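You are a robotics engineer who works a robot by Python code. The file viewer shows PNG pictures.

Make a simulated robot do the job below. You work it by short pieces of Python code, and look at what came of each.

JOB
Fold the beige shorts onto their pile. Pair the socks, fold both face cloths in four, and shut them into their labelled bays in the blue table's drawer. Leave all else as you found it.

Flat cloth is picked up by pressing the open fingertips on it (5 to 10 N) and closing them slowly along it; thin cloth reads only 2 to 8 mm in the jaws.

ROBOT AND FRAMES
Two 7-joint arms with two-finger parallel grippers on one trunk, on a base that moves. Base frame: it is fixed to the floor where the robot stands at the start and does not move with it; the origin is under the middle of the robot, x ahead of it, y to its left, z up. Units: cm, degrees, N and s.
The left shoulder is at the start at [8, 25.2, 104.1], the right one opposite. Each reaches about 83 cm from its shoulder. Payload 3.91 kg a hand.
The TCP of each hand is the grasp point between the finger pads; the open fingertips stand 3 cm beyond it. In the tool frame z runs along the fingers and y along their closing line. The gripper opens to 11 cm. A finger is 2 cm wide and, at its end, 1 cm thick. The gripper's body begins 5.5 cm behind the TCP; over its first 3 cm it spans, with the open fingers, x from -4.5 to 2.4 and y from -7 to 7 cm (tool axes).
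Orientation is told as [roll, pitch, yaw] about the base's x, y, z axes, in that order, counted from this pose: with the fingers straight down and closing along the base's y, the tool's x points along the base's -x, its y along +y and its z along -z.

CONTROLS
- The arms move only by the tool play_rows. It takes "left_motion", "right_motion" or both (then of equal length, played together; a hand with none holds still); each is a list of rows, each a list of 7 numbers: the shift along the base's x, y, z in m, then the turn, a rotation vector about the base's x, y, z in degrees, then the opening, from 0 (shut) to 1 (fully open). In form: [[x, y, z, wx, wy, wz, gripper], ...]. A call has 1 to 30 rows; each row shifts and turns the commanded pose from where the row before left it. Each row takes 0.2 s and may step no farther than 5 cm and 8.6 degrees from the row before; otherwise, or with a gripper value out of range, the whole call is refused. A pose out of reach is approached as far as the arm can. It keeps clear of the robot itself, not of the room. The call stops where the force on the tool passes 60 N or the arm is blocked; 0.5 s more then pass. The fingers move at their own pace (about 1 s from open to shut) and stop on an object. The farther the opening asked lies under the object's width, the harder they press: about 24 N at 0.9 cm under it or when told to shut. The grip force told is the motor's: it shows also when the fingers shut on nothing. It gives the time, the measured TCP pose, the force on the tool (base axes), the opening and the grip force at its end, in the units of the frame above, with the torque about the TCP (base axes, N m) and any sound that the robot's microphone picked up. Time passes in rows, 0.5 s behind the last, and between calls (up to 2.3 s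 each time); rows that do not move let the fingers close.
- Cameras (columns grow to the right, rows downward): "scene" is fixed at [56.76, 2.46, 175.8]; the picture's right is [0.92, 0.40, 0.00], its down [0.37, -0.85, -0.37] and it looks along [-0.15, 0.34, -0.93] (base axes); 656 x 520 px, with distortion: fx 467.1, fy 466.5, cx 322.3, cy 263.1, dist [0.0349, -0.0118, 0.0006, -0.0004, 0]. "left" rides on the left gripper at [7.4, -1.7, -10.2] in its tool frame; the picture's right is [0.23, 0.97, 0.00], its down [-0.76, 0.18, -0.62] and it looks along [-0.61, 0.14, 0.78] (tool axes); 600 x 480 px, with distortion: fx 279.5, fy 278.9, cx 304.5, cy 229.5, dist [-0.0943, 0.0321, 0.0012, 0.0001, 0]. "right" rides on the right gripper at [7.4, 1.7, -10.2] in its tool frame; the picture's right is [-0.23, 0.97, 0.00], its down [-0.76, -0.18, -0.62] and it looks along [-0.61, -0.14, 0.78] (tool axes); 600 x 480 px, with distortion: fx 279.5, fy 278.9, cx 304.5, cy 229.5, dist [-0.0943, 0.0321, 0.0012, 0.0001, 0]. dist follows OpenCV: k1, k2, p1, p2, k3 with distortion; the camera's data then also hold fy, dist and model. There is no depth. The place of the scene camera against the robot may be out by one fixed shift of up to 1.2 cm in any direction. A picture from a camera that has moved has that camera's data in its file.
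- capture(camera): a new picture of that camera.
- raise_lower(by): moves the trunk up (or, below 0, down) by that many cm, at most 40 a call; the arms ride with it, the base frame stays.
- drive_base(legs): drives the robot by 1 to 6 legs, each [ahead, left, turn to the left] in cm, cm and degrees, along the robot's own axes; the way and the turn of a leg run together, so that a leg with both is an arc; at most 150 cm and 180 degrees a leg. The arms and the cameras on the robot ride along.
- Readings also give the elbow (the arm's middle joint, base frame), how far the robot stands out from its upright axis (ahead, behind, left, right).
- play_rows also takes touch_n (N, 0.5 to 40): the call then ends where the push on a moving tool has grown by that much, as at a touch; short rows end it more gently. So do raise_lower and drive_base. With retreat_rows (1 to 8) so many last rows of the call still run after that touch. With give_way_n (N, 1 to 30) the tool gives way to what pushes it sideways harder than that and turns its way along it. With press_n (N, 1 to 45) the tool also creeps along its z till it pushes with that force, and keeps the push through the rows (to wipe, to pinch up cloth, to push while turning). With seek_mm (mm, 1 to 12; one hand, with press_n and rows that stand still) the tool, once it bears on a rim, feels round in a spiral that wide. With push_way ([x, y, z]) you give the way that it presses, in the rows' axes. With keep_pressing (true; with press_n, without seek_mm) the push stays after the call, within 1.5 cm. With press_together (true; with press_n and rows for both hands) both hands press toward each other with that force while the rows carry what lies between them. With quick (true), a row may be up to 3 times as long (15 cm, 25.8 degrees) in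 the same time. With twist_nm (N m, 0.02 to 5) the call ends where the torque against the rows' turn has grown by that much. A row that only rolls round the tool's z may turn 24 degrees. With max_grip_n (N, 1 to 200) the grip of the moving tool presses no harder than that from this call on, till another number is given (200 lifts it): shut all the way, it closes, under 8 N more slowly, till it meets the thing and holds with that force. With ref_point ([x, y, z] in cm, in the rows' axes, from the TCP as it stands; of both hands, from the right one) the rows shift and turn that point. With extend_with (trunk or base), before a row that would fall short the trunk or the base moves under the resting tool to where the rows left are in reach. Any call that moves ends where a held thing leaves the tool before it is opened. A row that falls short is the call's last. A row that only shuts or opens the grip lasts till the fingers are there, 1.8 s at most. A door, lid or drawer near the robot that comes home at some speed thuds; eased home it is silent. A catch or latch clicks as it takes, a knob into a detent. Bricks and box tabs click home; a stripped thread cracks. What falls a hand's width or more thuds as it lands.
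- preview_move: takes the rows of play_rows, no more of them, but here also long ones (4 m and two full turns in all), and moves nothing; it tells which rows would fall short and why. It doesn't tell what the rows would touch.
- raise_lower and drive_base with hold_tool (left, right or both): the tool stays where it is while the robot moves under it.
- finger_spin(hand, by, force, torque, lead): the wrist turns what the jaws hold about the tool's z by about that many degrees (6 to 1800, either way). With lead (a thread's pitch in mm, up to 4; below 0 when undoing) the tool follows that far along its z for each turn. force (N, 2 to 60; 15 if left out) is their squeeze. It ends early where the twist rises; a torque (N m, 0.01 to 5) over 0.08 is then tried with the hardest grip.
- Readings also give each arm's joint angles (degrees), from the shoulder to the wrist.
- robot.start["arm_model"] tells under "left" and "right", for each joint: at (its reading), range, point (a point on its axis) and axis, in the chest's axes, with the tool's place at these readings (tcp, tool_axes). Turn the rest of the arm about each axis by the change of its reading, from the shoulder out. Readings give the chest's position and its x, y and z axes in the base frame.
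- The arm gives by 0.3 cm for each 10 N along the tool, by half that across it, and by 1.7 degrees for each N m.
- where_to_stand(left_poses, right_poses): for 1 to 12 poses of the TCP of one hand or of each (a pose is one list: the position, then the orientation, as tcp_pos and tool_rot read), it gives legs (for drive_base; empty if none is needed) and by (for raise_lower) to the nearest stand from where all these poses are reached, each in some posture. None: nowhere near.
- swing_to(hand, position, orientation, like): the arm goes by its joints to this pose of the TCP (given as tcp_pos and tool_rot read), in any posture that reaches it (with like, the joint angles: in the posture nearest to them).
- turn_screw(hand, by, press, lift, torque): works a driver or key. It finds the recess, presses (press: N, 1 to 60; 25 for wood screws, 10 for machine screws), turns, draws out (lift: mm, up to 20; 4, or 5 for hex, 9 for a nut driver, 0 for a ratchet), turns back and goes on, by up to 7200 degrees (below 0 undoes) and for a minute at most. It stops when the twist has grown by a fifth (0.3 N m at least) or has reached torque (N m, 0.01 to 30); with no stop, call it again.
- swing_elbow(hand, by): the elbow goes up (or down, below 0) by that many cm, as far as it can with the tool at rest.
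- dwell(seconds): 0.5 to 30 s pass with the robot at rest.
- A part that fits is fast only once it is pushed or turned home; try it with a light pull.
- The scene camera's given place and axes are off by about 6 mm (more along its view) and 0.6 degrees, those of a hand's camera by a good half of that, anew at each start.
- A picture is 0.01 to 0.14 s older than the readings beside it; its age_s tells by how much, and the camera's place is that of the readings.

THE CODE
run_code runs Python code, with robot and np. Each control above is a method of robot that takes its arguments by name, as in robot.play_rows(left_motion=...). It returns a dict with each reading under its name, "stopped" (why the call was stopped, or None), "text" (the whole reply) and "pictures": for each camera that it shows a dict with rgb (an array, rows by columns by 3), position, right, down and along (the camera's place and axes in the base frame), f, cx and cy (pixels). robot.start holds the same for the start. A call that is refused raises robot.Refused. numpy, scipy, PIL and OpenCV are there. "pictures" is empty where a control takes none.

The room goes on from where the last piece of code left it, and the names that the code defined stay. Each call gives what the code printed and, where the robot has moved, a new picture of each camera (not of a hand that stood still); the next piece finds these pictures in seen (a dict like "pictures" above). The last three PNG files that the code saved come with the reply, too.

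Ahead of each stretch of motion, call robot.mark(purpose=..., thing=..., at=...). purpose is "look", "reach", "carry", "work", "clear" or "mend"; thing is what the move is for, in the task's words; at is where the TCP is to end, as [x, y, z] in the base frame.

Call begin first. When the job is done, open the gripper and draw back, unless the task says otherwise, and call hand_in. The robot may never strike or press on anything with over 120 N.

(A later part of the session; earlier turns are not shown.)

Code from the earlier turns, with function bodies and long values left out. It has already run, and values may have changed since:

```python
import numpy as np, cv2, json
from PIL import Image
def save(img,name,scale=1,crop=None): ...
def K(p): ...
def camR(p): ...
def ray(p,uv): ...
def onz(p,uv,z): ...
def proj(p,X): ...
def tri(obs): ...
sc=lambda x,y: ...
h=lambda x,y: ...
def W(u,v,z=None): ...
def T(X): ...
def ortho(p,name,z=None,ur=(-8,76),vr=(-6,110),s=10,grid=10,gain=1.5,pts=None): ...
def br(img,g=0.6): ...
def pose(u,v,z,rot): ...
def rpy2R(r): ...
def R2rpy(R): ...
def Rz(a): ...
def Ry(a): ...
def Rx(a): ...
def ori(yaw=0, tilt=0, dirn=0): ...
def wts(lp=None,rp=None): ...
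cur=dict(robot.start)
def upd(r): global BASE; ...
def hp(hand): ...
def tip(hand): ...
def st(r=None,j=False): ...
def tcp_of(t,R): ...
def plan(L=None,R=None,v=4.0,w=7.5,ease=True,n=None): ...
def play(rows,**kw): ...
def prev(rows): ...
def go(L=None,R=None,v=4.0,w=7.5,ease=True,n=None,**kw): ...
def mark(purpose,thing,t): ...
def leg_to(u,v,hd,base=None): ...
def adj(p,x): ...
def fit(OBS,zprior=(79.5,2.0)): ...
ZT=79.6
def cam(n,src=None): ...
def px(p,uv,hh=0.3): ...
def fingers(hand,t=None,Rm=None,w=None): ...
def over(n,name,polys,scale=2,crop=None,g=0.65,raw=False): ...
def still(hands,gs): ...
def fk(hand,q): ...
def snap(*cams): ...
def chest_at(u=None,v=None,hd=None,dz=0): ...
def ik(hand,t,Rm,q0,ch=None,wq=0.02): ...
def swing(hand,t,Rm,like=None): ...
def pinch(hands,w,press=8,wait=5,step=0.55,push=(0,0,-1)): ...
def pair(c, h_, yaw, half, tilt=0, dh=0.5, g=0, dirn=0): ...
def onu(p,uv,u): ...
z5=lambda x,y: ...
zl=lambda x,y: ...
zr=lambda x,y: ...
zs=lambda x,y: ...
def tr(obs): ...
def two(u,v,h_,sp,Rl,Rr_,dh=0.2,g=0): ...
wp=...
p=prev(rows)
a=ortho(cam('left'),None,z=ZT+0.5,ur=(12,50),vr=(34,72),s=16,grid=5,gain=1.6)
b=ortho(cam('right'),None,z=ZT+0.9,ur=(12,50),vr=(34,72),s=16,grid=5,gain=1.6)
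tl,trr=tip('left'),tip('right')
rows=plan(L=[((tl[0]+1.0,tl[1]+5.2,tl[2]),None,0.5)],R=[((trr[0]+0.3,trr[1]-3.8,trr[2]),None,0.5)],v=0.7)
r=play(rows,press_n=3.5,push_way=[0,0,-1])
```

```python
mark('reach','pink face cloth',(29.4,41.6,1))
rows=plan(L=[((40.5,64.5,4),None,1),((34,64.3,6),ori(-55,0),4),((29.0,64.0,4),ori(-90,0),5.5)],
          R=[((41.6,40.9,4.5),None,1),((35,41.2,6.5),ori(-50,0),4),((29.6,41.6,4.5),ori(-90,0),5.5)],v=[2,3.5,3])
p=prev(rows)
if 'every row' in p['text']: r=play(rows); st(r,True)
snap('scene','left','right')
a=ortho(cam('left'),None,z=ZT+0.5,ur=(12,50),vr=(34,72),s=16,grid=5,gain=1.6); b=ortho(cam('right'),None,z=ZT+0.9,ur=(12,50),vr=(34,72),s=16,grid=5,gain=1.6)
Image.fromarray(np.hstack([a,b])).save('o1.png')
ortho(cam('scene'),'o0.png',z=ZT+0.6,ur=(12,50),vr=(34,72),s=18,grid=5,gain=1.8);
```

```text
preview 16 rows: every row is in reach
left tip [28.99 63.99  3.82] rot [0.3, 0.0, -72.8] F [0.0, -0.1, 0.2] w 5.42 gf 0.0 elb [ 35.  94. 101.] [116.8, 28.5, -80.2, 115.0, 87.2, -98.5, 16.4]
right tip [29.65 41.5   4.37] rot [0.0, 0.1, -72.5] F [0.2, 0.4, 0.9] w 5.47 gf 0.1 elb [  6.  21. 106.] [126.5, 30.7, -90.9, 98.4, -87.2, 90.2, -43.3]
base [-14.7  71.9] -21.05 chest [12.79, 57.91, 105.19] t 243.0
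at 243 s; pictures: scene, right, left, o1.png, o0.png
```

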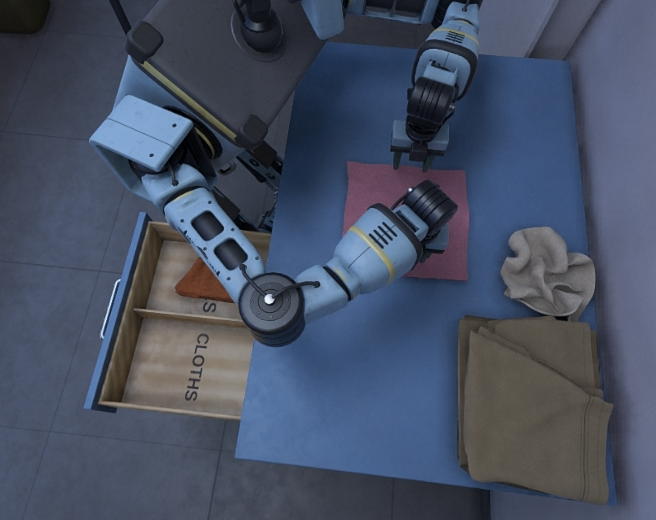

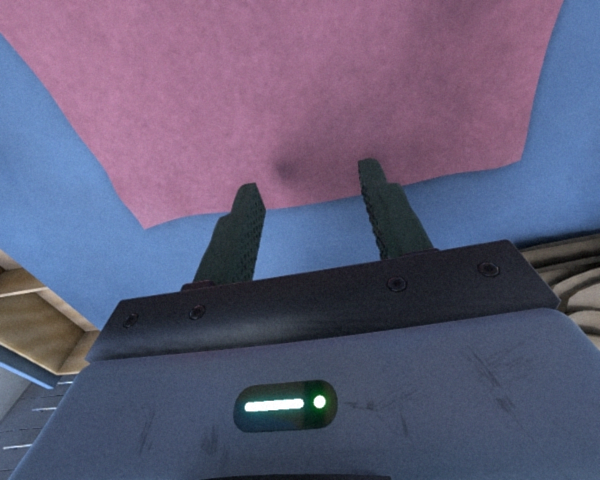

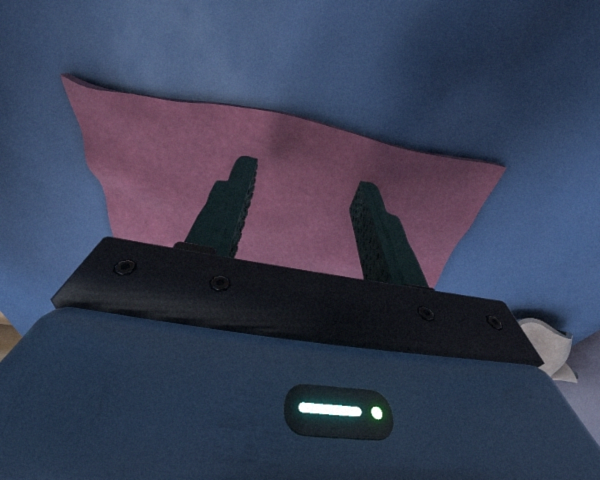

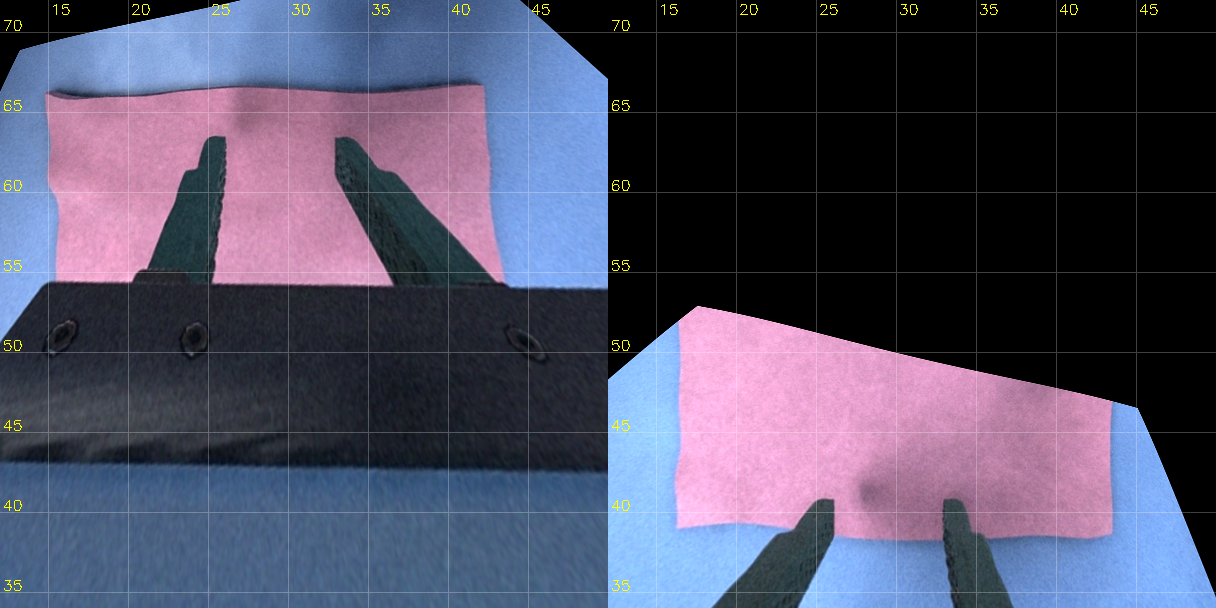

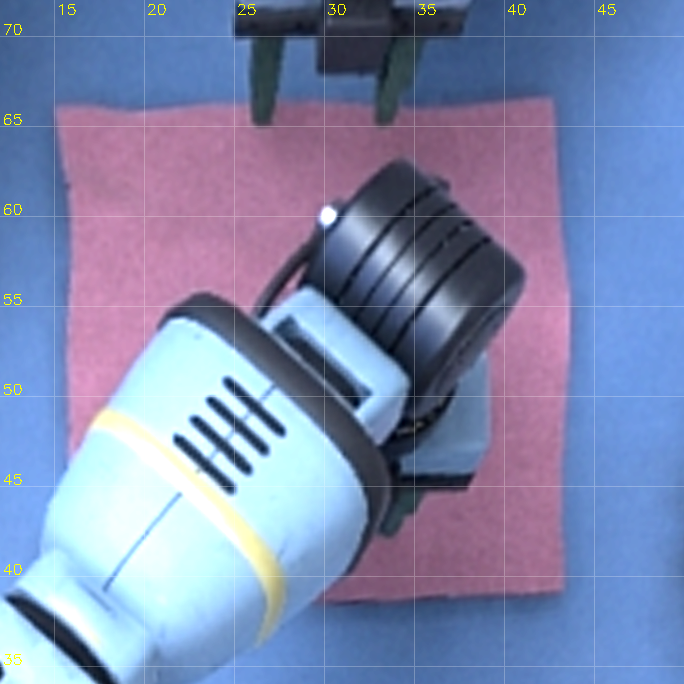

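```python
go(L=[((28.7,63.4,0.8),None,5.5)],R=[((29.8,41.7,1.4),None,5.5)],v=1.6)
pinch(['left','right'],5.5,press=7,wait=4,step=0.7)
mark('work','pink face cloth',(33,41.7,3))
def two(u,v,h_,sp,Rl,Rr_,dh=0.5,g=0): return ((u,v+sp/2,h_),Rl,g),((u,v-sp/2,h_+dh),Rr_,g)
wp=[two(29.5,52.55,6,21.6,ori(-90,0),ori(-90,0)),two(34,52.55,13.5,21.6,ori(-90,20),ori(-90,20)),two(42,52.55,14.5,21.6,ori(-90,50),ori(-90,50))]
rows=plan(L=[a for a,b in wp],R=[b for a,b in wp],v=2.2)
p=prev(rows)
if 'every row' in p['text']: r=play(rows); st(r,True)
```

```text
left tip [28.75 63.44  0.85] rot [0.2, 0.0, -72.7] F [0.0, 0.2, 0.1] w 5.42 gf 0.0 elb [ 35.  94. 100.] 
right tip [29.78 41.67  1.4 ] rot [-0.1, 0.1, -72.5] F [-0.1, 0.4, 0.6] w 5.47 gf 0.0 elb [  7.  21. 104.] 
base [-14.7  71.9] -21.05 chest [12.79, 57.91, 105.15] t 244.3
pressed [('left', array([28.73, 63.43,  0.54]), [0.0, 0.8, 6.8]), ('right', array([29.82, 41.67,  1.09]), [-0.1, -0.4, 6.7])]
left tip [28.67 63.36  0.51] rot [0.1, -0.2, -72.8] F [-0.2, 0.7, 7.3] w 0.8 gf 3.2 elb [35. 94. 99.] 
right tip [29.78 41.75  1.1 ] rot [0.2, 0.2, -72.5] F [-0.3, 0.2, 8.0] w 0.85 gf 6.7 elb [  7.  21. 104.] 
base [-14.7  71.9] -21.05 chest [12.73, 57.9, 105.16] t 254.0
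preview 12 rows: every row is in reach
left tip [42.07 63.41 14.22] rot [50.1, 0.2, -72.6] F [-0.3, 0.1, -0.1] w 0.45 gf 23.7 elb [ 34.  93. 112.] [138.5, 25.9, -98.7, 119.0, 54.5, -101.4, 20.7]
right tip [42.1  41.69 14.62] rot [49.6, 0.1, -72.7] F [-1.0, 1.3, -0.9] w 0.45 gf 23.6 elb [  4.  19. 106.] [126.8, 35.6, -86.5, 108.7, -127.3, 65.4, -29.5]
base [-14.7  71.9] -21.05 chest [12.82, 57.91, 105.2] t 256.9
at 257 s; pictures: scene, right, left
```

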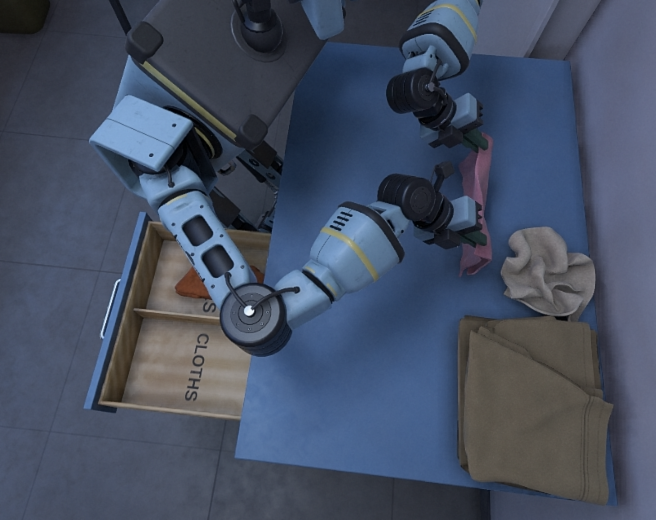

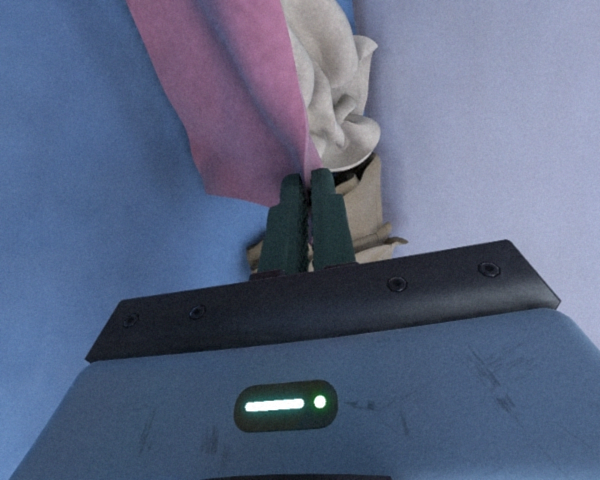

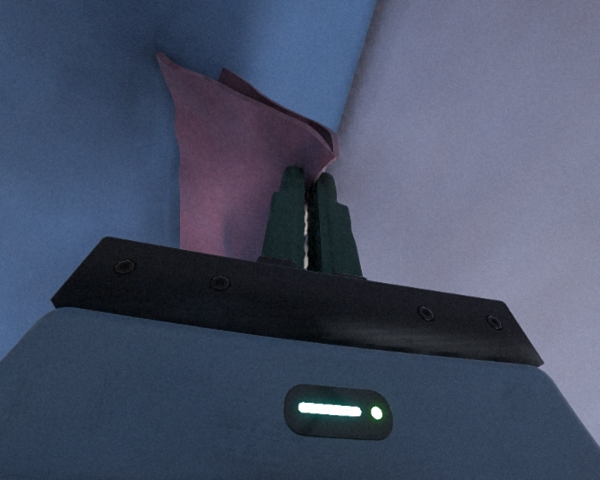

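```python
print([T(onz(cam('left'),(158,53),ZT+z)).round(1) for z in (2,3,4)],[T(onz(cam('left'),(179,240),ZT+z)).round(1) for z in (2,3)])
wp=[two(40,52.55,12.2,21.7,ori(-90,52),ori(-90,52)),two(34.5,52.55,7,21.7,ori(-90,52),ori(-90,52)),two(30,52.55,3.6,21.7,ori(-90,52),ori(-90,52)),two(28.3,52.55,3.0,21.7,ori(-90,52),ori(-90,52))]
rows=plan(L=[a for a,b in wp],R=[b for a,b in wp],v=[2,2.2,2,1.2])
p=prev(rows)
if 'every row' in p['text']: r=play(rows); st(r,True)
snap('scene'); ortho(cam('scene'),'o0.png',z=ZT+1,ur=(12,50),vr=(34,72),s=18,grid=5,gain=1.8);
```

```text
[array([40.6, 67.1, 81.6]), array([40.1, 67.3, 82.6]), array([39.6, 67.5, 83.6])] [array([41.4, 50.8, 81.6]), array([40.9, 51.8, 82.6])]
preview 11 rows: every row is in reach
left tip [28.29 63.33  3.05] rot [52.0, 0.0, -72.3] F [-0.1, 0.4, -0.1] w 0.45 gf 24.3 elb [ 30.  79. 114.] [144.1, 0.7, -120.2, 131.9, 61.2, -100.7, 64.0]
right tip [28.21 41.7   3.53] rot [51.8, 0.0, -72.3] F [-0.8, 1.4, -0.9] w 0.45 gf 23.7 elb [-4. 15. 99.] [112.3, 51.4, -94.0, 138.1, -154.5, 69.3, -12.6]
base [-14.7  71.9] -21.05 chest [12.84, 57.89, 105.07] t 261.8
at 262 s; pictures: scene, right, left, o0.png
```

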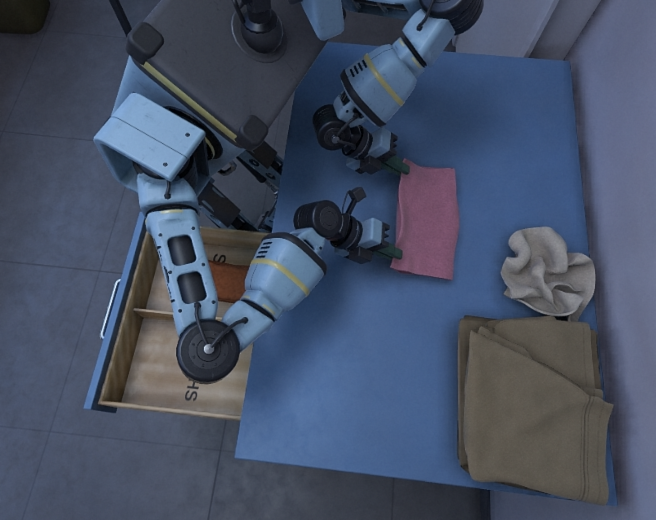

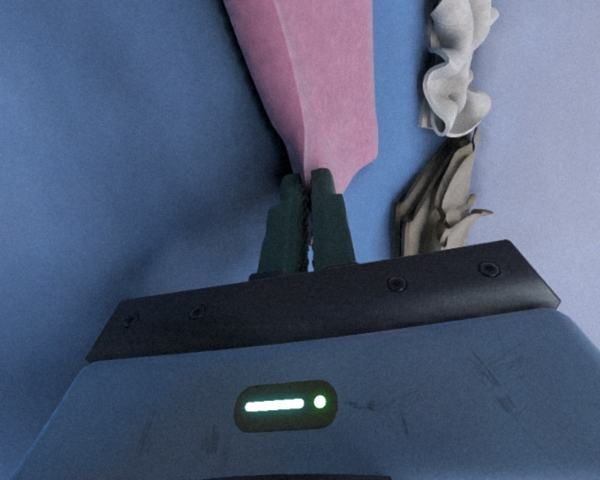

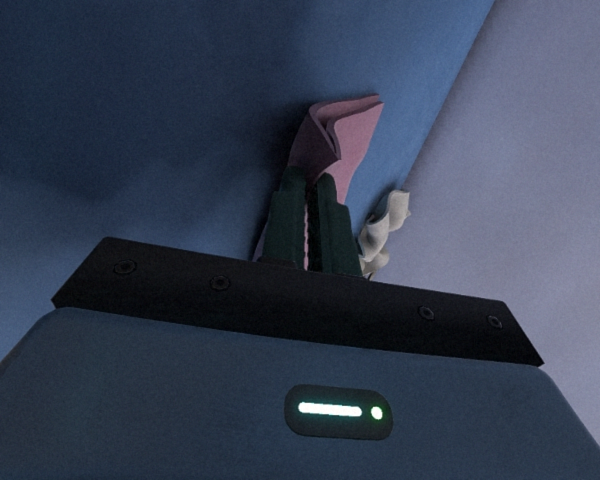

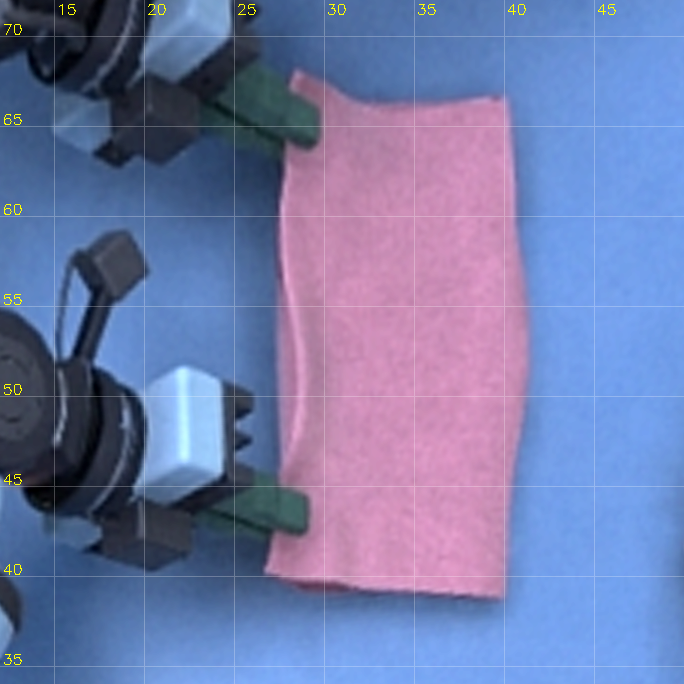

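```python
wp=[two(28.0,52.55,2.3,21.7,ori(-90,52),ori(-90,52))]
go(L=[a for a,b in wp],R=[b for a,b in wp],v=0.8)
mark('clear','pink face cloth',(27,42,8))
wp=[two(28.4,52.55,2.8,21.7,ori(-90,52),ori(-90,52),g=2.0)]
go(L=[a for a,b in wp],R=[b for a,b in wp],n=2,ease=False)
mark('reach','pink face cloth',(34,52.7,1.3))
rows=plan(L=[((25.5,63.6,4.5),ori(-90,45),2.2),((26,68,9),ori(-85,25),3),((34,78,12),ori(-70,5),4),((38,80,12),ori(-60,0),4)],
          R=[((25.5,41.7,5),ori(-90,45),2.2),((26,43,9),ori(-70,25),3.5),((32,50,8),ori(-20,5),6),((33.8,52.7,5),ori(0,0),6.5)],v=[1.5,3,3.5,3])
p=prev(rows)
if 'every row' in p['text']: r=play(rows); st(r,True)
snap('scene','right')
ortho(cam('right'),'o1.png',z=ZT+1.5,ur=(20,50),vr=(34,72),s=20,grid=5,gain=1.6)
ortho(cam('scene'),'o0.png',z=ZT+1,ur=(20,50),vr=(34,72),s=20,grid=5,gain=1.8);
```

```text
left tip [27.99 63.38  2.27] rot [52.0, 0.0, -72.3] F [0.0, 0.2, 0.1] w 0.45 gf 23.8 elb [ 30.  79. 114.] 
right tip [28.06 41.68  2.8 ] rot [52.1, 0.0, -72.9] F [-0.7, 1.0, -0.7] w 0.45 gf 23.8 elb [-4. 15. 99.] 
base [-14.7  71.9] -21.05 chest [12.84, 57.88, 105.07] t 262.8
left tip [28.37 63.43  2.81] rot [52.0, 0.0, -72.8] F [-0.1, 0.2, 0.0] w 2.05 gf 0.0 elb [ 30.  79. 114.] 
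right tip [28.32 41.71  3.28] rot [52.1, 0.1, -72.3] F [-0.9, 1.0, -0.7] w 2.05 gf 0.1 elb [-4. 15. 99.] 
base [-14.7  71.9] -21.05 chest [12.83, 57.88, 105.07] t 263.5
preview 18 rows: every row is in reach
left tip [37.98 80.03 11.95] rot [-0.1, -0.2, -42.5] F [0.0, -0.2, 0.1] w 4.12 gf 0.0 elb [ 29. 110. 112.] [146.4, 56.0, -101.1, 114.6, 104.9, -91.8, 18.7]
right tip [33.84 52.67  4.94] rot [0.0, -0.1, 17.2] F [0.2, 0.4, 0.5] w 6.58 gf 0.1 elb [ 13.  30. 107.] [128.5, 11.9, -92.3, 86.1, -85.1, 88.9, -126.7]
base [-14.7  71.9] -21.05 chest [12.8, 57.86, 105.14] t 267.7
at 268 s; pictures: scene, right, left, o1.png, o0.png
```

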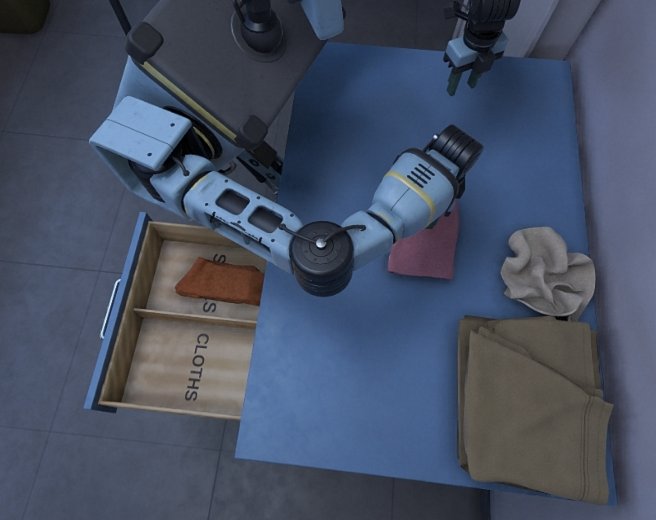

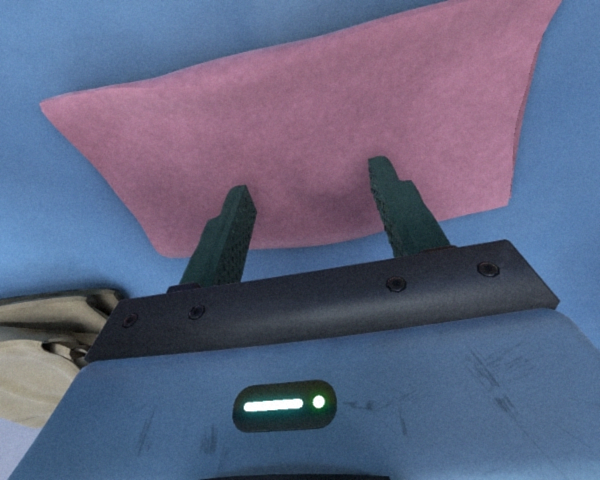

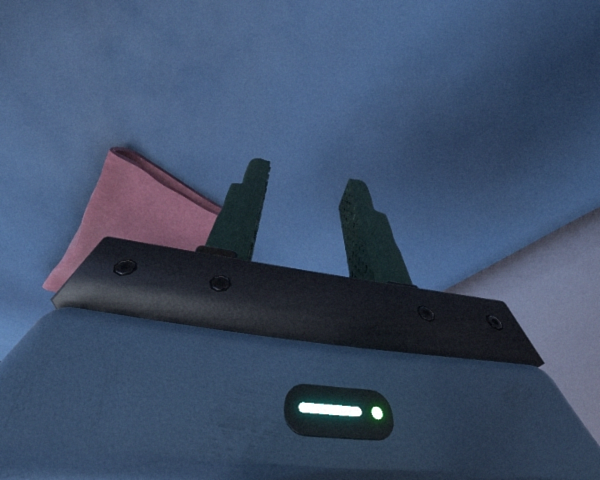

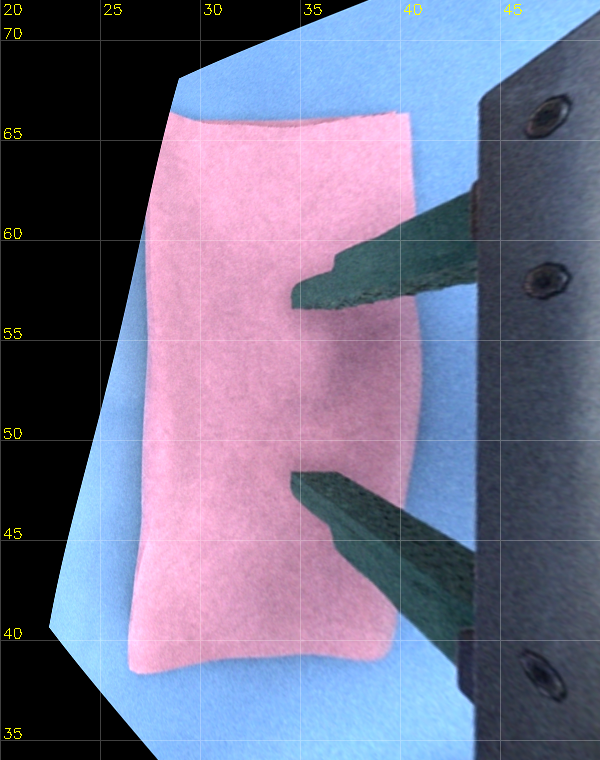

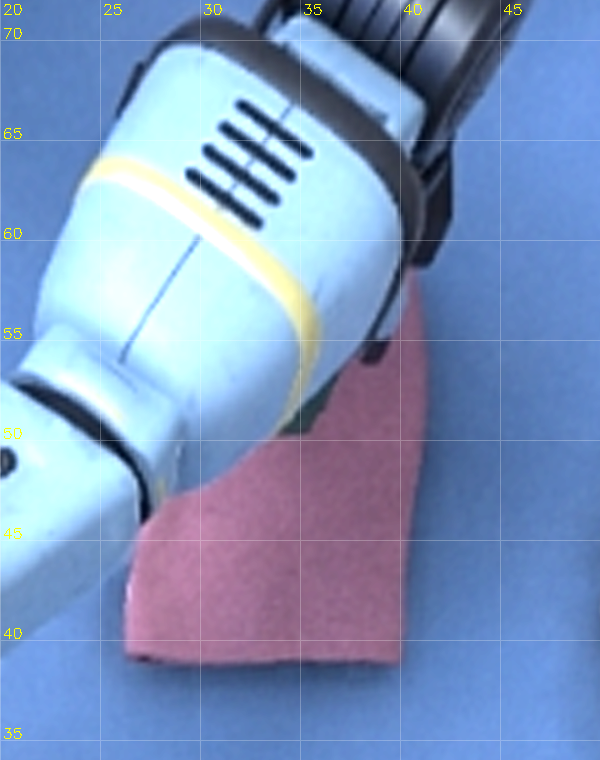

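```python
wpc=[((33.6,52.6,7),ori(0,0),0),((31,48,16),ori(-25,0),0),((10,24,17),ori(-75,10),0),((-4,17,12),ori(-90,25),0),((-4.5,17,0.5),ori(-90,35),0),((-7,17,-3.5),ori(-90,36),0),((-14.5,17,-11.3),ori(-90,40),0)]
prev(plan(R=wpc,v=3))
ch=chest_at(); q=cur['right_joint angles']
for t,Rm,_ in wpc:
    o=ik('right',t,Rm,q,ch); q=o[0]; print(t,o)
for stand in ((-30,74,-60),(-24,74,-45)):
    ch=chest_at(*stand); q=[135,35,-95,100,-90,85,-100]; print(stand)
    for t,Rm,_ in wpc[3:]+[((-26,17,0),ori(-90,20,180),0),((-15,17,-11.3),ori(-90,35,180),0)]:
        o=ik('right',t,Rm,q,ch); q=o[0]; print(t,o)
```

```text
preview 31 rows: every row is in reach
(33.6, 52.6, 7) (array([ 130.,   12.,  -91.,   86.,  -83.,   91., -127.]), 0.0, 0.0, array([ 13.,  30., 108.]), array([ 34.,  53., 109.]))
(31, 48, 16) (array([ 139.,   20.,  -88.,   90.,  -75.,   97., -104.]), 0.0, 0.0, array([ 10.,  26., 113.]), array([ 31.,  48., 118.]))
(10, 24, 17) (array([144.,  79., -84., 126., -75., 100., -77.]), 0.0, 0.0, array([-20.,  12., 108.]), array([  6.,  24., 118.]))
(-4, 17, 12) (array([149., 123., -88., 136., -79.,  91., -95.]), 0.0, 0.0, array([-40.,  23.,  98.]), array([-13.,  17., 112.]))
(-4.5, 17, 0.5) (array([ 144.,  138., -110.,  137.,  -92.,   65., -112.]), 0.0, 0.0, array([-45.,  30.,  95.]), array([-17.,  17.,  98.]))
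(-7, 17, -3.5) (array([ 132.,  140., -114.,  135.,  -90.,   49., -121.]), 0.0, 0.0, array([-47.,  32.,  99.]), array([-20.,  17.,  94.]))
(-14.5, 17, -11.3) (array([ 123.,  143., -128.,  122.,  -68.,   32., -158.]), 0.0, 0.1, array([-48.,  34., 102.]), array([-29.,  17.,  85.]))
(-30, 74, -60)
(-4, 17, 12) (array([130.,  27., -87.,  84., -84.,  72., -93.]), 0.0, 0.0, array([-44.,  22., 108.]), array([-13.,  17., 112.]))
(-4.5, 17, 0.5) (array([116.,  34., -89.,  92., -94.,  52., -93.]), 0.0, 0.0, array([-48.,  21., 100.]), array([-17.,  17.,  98.]))
(-7, 17, -3.5) (array([112.,  38., -91.,  94., -97.,  47., -94.]), 0.0, 0.0, array([-50.,  22.,  98.]), array([-20.,  17.,  94.]))
(-14.5, 17, -11.3) (array([ 102.,   49.,  -94.,   99.,  -99.,   33., -103.]), 0.0, 0.0, array([-57.,  24.,  95.]), array([-29.,  17.,  85.]))
(-26, 17, 0) (array([ 131.,   35., -106.,   94.,  -86.,   97.,  -92.]), 0.0, 0.0, array([-48.,  21., 107.]), array([-18.,  17., 100.]))
(-15, 17, -11.3) (array([ 114.,   -0., -112.,   44.,  -90.,  102., -105.]), 0.0, 0.1, array([-29.,  28.,  97.]), array([-2., 17., 86.]))
(-24, 74, -45)
(-4, 17, 12) (array([134.,  63., -90., 111., -84.,  72., -86.]), 0.0, 0.0, array([-44.,  18., 107.]), array([-13.,  17., 112.]))
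(-4.5, 17, 0.5) (array([120.,  70., -96., 116., -97.,  47., -87.]), 0.0, 0.0, array([-48.,  19., 103.]), array([-17.,  17.,  98.]))
(-7, 17, -3.5) (array([ 115.,   73.,  -99.,  117., -100.,   40.,  -90.]), 0.0, 0.0, array([-50.,  20., 102.]), array([-20.,  17.,  94.]))
(-14.5, 17, -11.3) (array([ 105.,   82., -106.,  116.,  -98.,   21., -104.]), 0.0, 0.0, array([-55.,  23., 101.]), array([-29.,  17.,  85.]))
(-26, 17, 0) (array([ 131.,   72., -106.,  118.,  -92.,  101.,  -89.]), 0.0, 0.0, array([-49.,  19., 105.]), array([-18.,  17., 100.]))
(-15, 17, -11.3) (array([ 116.,   39., -110.,   86.,  -92.,  100.,  -86.]), 0.0, 0.0, array([-30.,  18.,  99.]), array([-2., 17., 86.]))
at 268 s; pictures: scene
```

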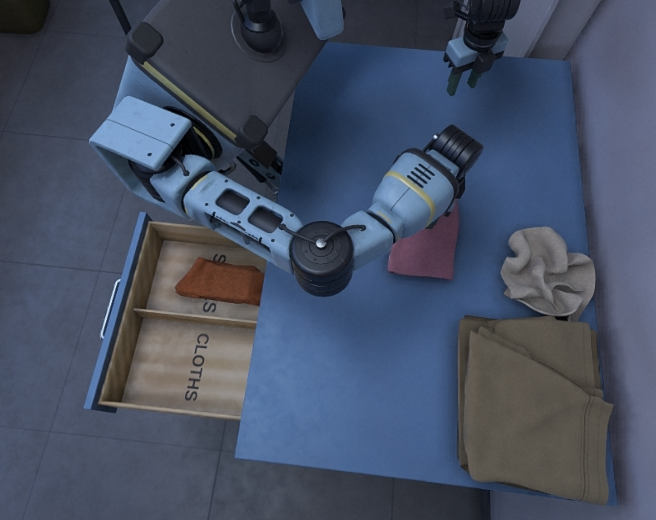

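```python
go(R=[((33.6,52.6,1.8),ori(-2,0),6.5)],v=1.6)
pinch(['right'],6.5,press=8,wait=4,step=0.75)
mark('carry','pink face cloth',(-15,17,-14))
rows=plan(R=[((33.6,52.6,8),ori(-2,0),0),((30,47,16),ori(-25,0),0)],v=2.2)
p=prev(rows)
if 'every row' in p['text']: r=play(rows); st(r,True)
```

```text
left tip [37.99 80.02 11.96] rot [-0.1, -0.3, -42.5] F [0.2, -0.1, 0.1] w 4.12 gf 0.0 elb [ 29. 110. 112.] 
right tip [33.66 52.61  1.85] rot [0.0, -0.2, 15.8] F [0.2, 0.5, 0.6] w 6.47 gf 0.2 elb [ 13.  30. 105.] 
base [-14.7  71.9] -21.05 chest [12.81, 57.87, 105.14] t 269.4
pressed [('right', array([33.67, 52.59,  1.42]), [-0.7, -0.1, 7.1])]
left tip [37.93 80.02 11.99] rot [-0.1, -0.3, -42.5] F [0.0, 0.0, 0.0] w 4.12 gf 0.1 elb [ 29. 110. 112.] 
right tip [33.7  52.68  1.37] rot [-0.2, -0.3, 15.8] F [0.2, 0.6, 7.8] w 1.38 gf 20.6 elb [ 13.  30. 105.] 
base [-14.7  71.9] -21.05 chest [12.75, 57.86, 105.14] t 274.7
preview 10 rows: every row is in reach
left tip [37.99 80.02 11.96] rot [-0.1, -0.3, -42.5] F [0.1, 0.1, 0.2] w 4.12 gf 0.0 elb [ 29. 110. 112.] [146.5, 56.0, -101.0, 114.7, 104.9, -91.8, 18.7]
right tip [29.9  46.92 15.66] rot [0.0, 0.3, -7.6] F [0.2, 0.2, -0.3] w 1.32 gf 19.3 elb [  9.  25. 112.] [138.2, 22.4, -86.7, 93.1, -75.5, 98.2, -103.7]
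base [-14.7  71.9] -21.05 chest [12.82, 57.87, 105.1] t 277.1
at 277 s; pictures: scene, right
```

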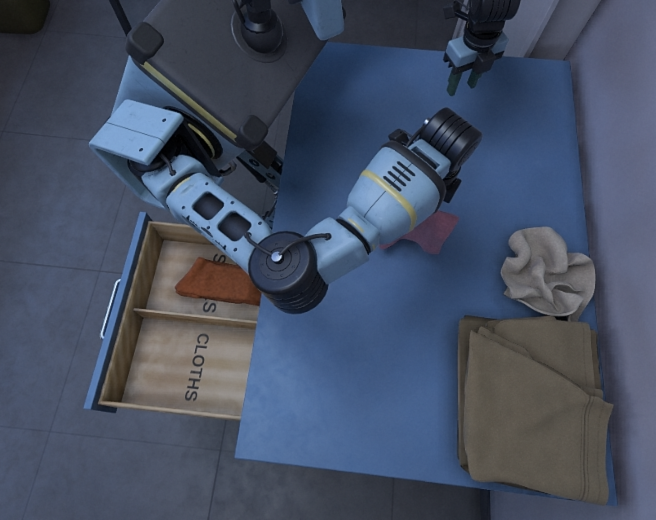

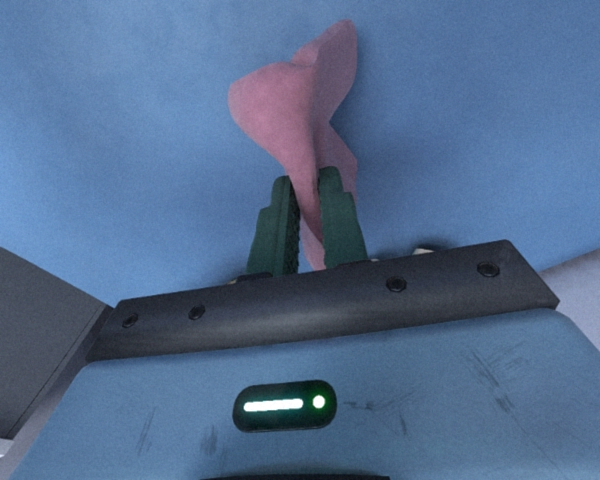

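```python
wpc=[((10,24,16),ori(-70,0),0),((-14,17,14),ori(-90,15,180),0),((-24,17,10),ori(-90,30,180),0),((-24.5,17,2),ori(-90,32,180),0)]
wpd=[((-24.0,17,-1.5),ori(-90,32,180),0),((-20,17,-6),ori(-90,28,180),0),((-15,17,-10.8),ori(-90,22,180),0)]
p=prev(plan(R=wpc+wpd,v=3))
if 'every row' in p['text']: r=play(plan(R=wpc,v=[3.2,3.2,2.5,2.2])); st(r,True)
snap('scene','right')
save(br(seen['scene']['rgb'],0.55),'s1.png',6,(70,290,260,440))
save(br(seen['right']['rgb'],0.6),'r1.png',3,(120,0,480,300))
```

```text
preview 32 rows: right hand would fall short: row 8, 9, 10, 11, 12, 13, 14 (row 8: joint 6 at its end (1 is at the shoulder); short by 4.6 cm and 4.0 degrees; another posture of the arm reaches the last pose; with extend_with the robot looks for a place from which the rows are in reach)
at 279 s; pictures: scene, s1.png, r1.png
```

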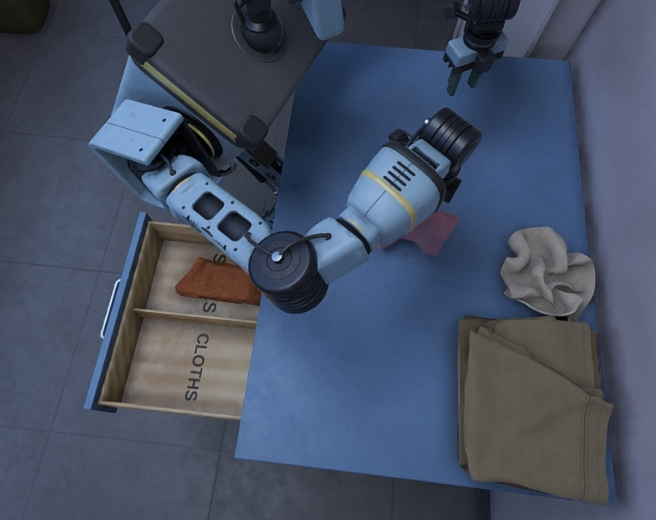

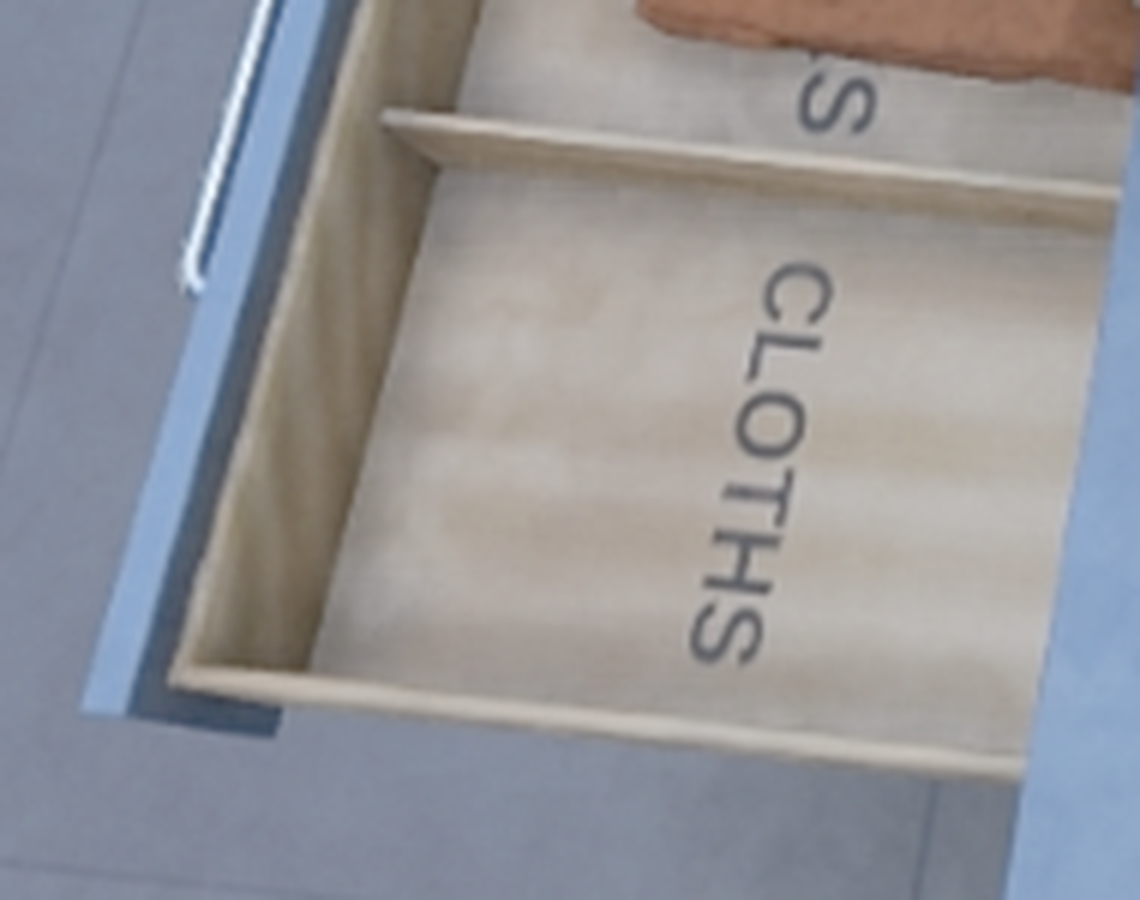

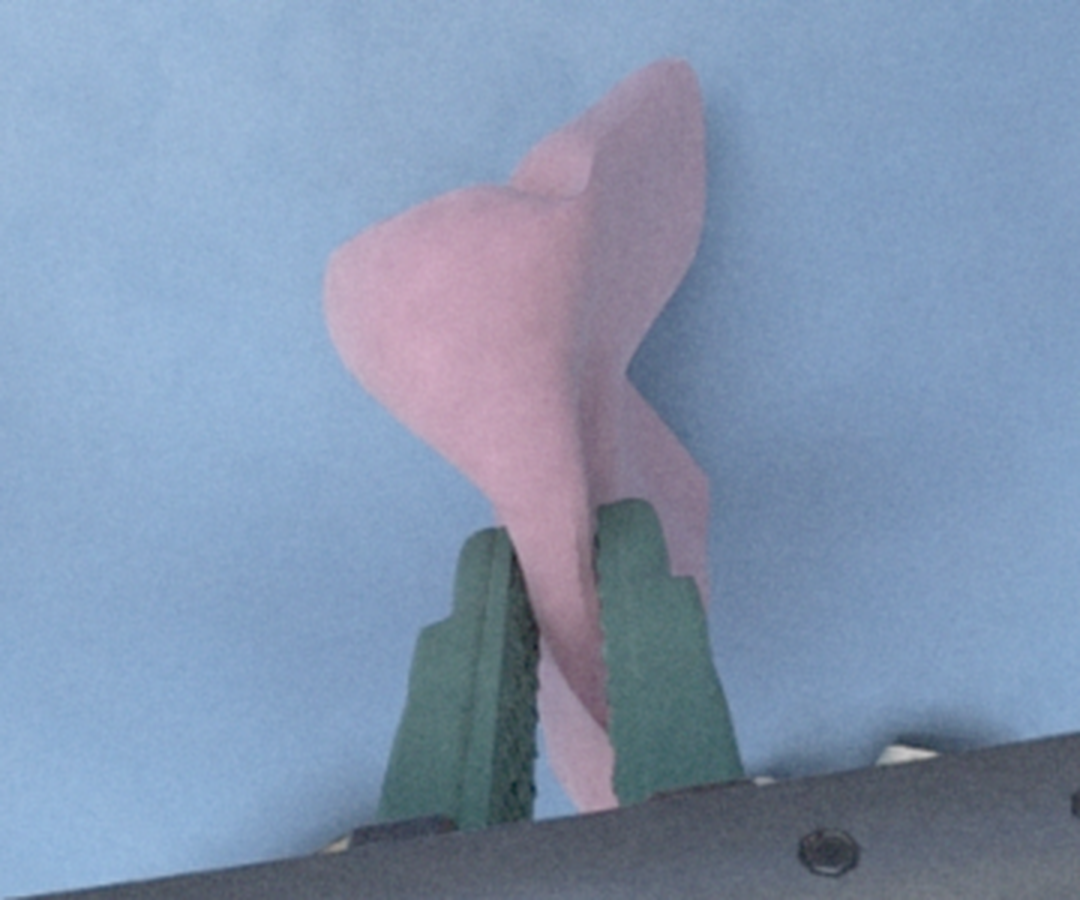

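```python
wpc=[((14,26,15),ori(-62,15,-20),0),((-7,16,14),ori(-88,14,-50),0),((-19,17,10),ori(-90,8,180),0),((-24,17,2),ori(-90,28,180),0)]
wpd=[((-24.0,17,-1.5),ori(-90,30,180),0),((-20,17,-6),ori(-90,28,180),0),((-15,17,-10.8),ori(-90,22,180),0)]
p=prev(plan(R=wpc+wpd,v=3))
if 'every row' in p['text']: r=play(plan(R=wpc,v=[3.2,3.2,2.5,2.2])); st(r,True)
snap('scene','right')
save(br(seen['scene']['rgb'],0.55),'s1.png',6,(70,290,260,440))
save(br(seen['right']['rgb'],0.6),'r1.png',3,(120,0,480,300))
```

```text
preview 31 rows: every row is in reach
left tip [37.98 80.02 11.96] rot [-0.1, -0.3, -42.5] F [0.1, 0.3, 0.1] w 4.12 gf 0.0 elb [ 29. 110. 112.] [147.1, 55.9, -101.7, 114.7, 105.1, -91.5, 18.6]
right tip [-24.08  17.05   1.95] rot [-27.9, -0.3, -72.4] F [-0.3, -1.8, 1.1] w 1.23 gf 17.8 elb [-41.  25. 112.] [97.0, 127.7, -83.4, 138.3, -94.9, 95.9, -98.7]
base [-14.7  71.9] -21.05 chest [12.83, 57.89, 105.03] t 284.9
at 285 s; pictures: scene, right, s1.png, r1.png
```

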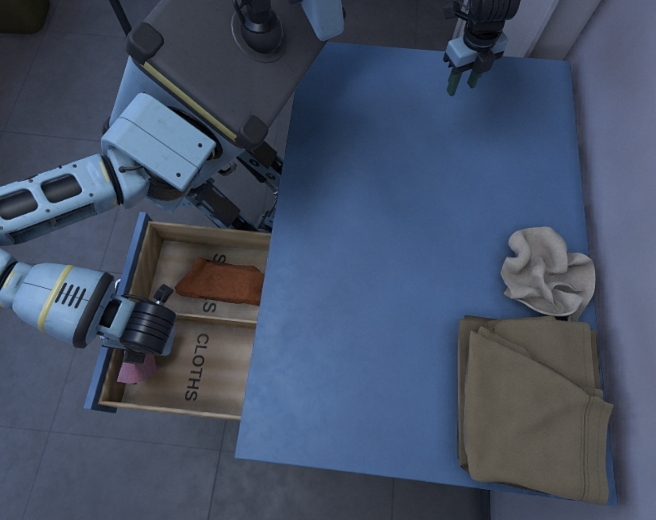

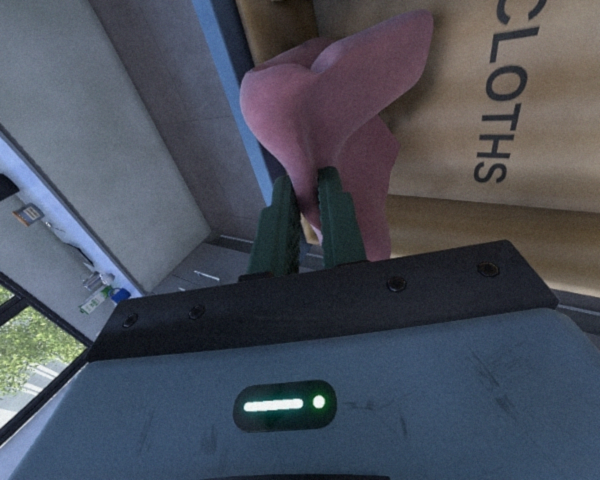

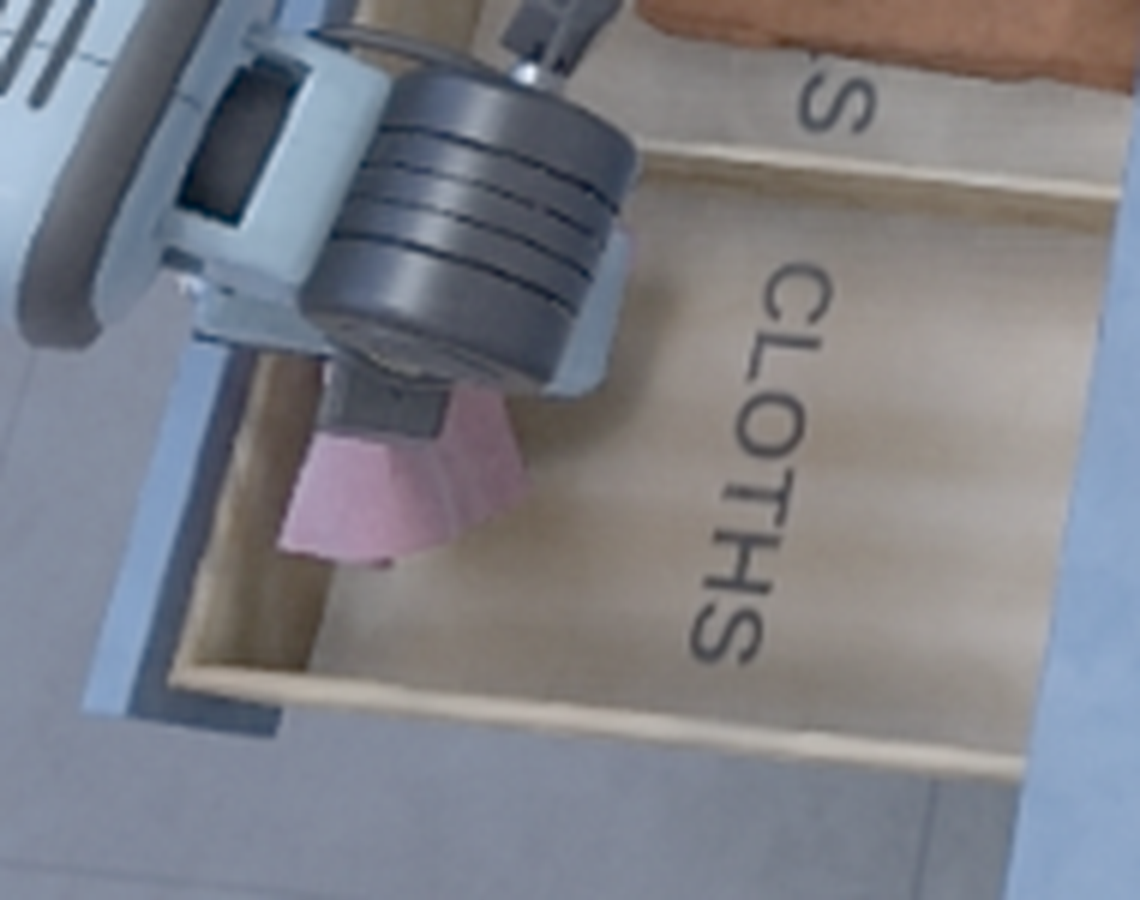

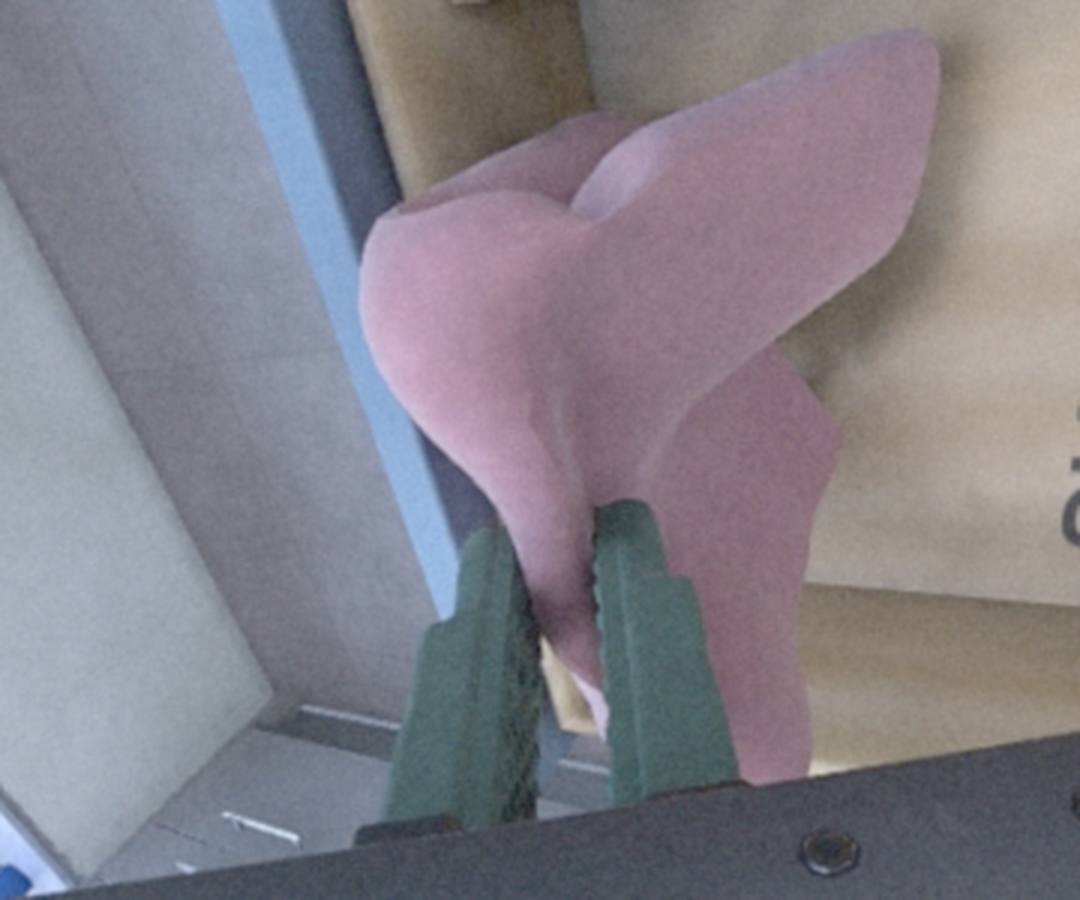

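```python
pr=cam('right')
for n,uv in dict(lead=(430,14),lead2=(420,78),pleat=(400,146),bulge=(243,90),trail=(320,38),kink=(312,72)).items(): print(n,[T(onz(pr,uv,ZT+z)).round(1)[:2] for z in (1,-2,-5,-8,-10)])
ps=cam('scene')
print(tr([(pr,(430,14)),(ps,(70+635/6,290+240/6))]))
print([T(onz(ps,(70+527/6,290+485/6),ZT+z)).round(1)[:2] for z in (-8,-10)],[T(onz(ps,(70+280/6,290+547/6),ZT+z)).round(1)[:2] for z in (2,0,-2)])
```

```text
lead [array([-18. ,  23.7]), array([-18.4,  23.5]), array([-18.8,  23.3]), array([-19.2,  23. ]), array([-19.5,  22.9])]
lead2 [array([-18.3,  21.8]), array([-18.8,  21. ]), array([-19.3,  20.3]), array([-19.8,  19.6]), array([-20.1,  19.1])]
pleat [array([-19.1,  19.1]), array([-19.8,  17.6]), array([-20.5,  16.2]), array([-21.2,  14.8]), array([-21.7,  13.9])]
bulge [array([-26.6,  22.2]), array([-29.3,  21.6]), array([-32.,  21.]), array([-34.7,  20.4]), array([-36.5,  20. ])]
trail [array([-22. ,  23.7]), array([-23.4,  23.4]), array([-24.9,  23.2]), array([-26.4,  23. ]), array([-27.3,  22.8])]
kink [array([-22.6,  22.5]), array([-24.2,  21.9]), array([-25.9,  21.4]), array([-27.5,  20.9]), array([-28.6,  20.5])]
(array([-19. ,  23.2,  -7.9]), [0.23, 0.23])
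[array([-20.7,  14.2]), array([-21.4,  14.4])] [array([-24.5,  10.4]), array([-25.3,  10.5]), array([-26.2,  10.7])]
at 285 s; pictures: none, as the robot has not moved
```

```python
wpe=[((-13,17,1.8),ori(-90,10),0),((-6,17,0),ori(-90,32),0),((-8.5,17,-4.3),ori(-90,36),0),((-14.5,17,-10.6),ori(-90,40),0)]
rows=plan(R=wpe,v=[2.5,2.5,1.8,1.8]); p=prev(rows)
if 'every row' in p['text']: r=play(rows); st(r,True)
snap('scene','right')
save(br(seen['scene']['rgb'],0.55),'s1.png',6,(70,290,260,440))
save(br(seen['right']['rgb'],0.6),'r1.png',3,(160,0,560,300))
```

```text
preview 18 rows: every row is in reach
left tip [37.97 80.03 11.96] rot [-0.1, -0.3, -42.5] F [0.0, 0.0, 0.2] w 4.12 gf 0.0 elb [ 29. 110. 112.] [146.9, 56.0, -101.8, 114.7, 105.0, -91.4, 18.6]
right tip [-14.44  17.04 -10.59] rot [40.0, 0.2, -72.4] F [-0.3, 1.5, -0.6] w 1.25 gf 18.0 elb [-48.  34. 102.] [122.9, 143.6, -126.8, 123.1, -68.1, 32.9, -157.6]
base [-14.7  71.9] -21.05 chest [12.79, 57.9, 105.16] t 289.9
at 290 s; pictures: scene, right, s1.png, r1.png
```

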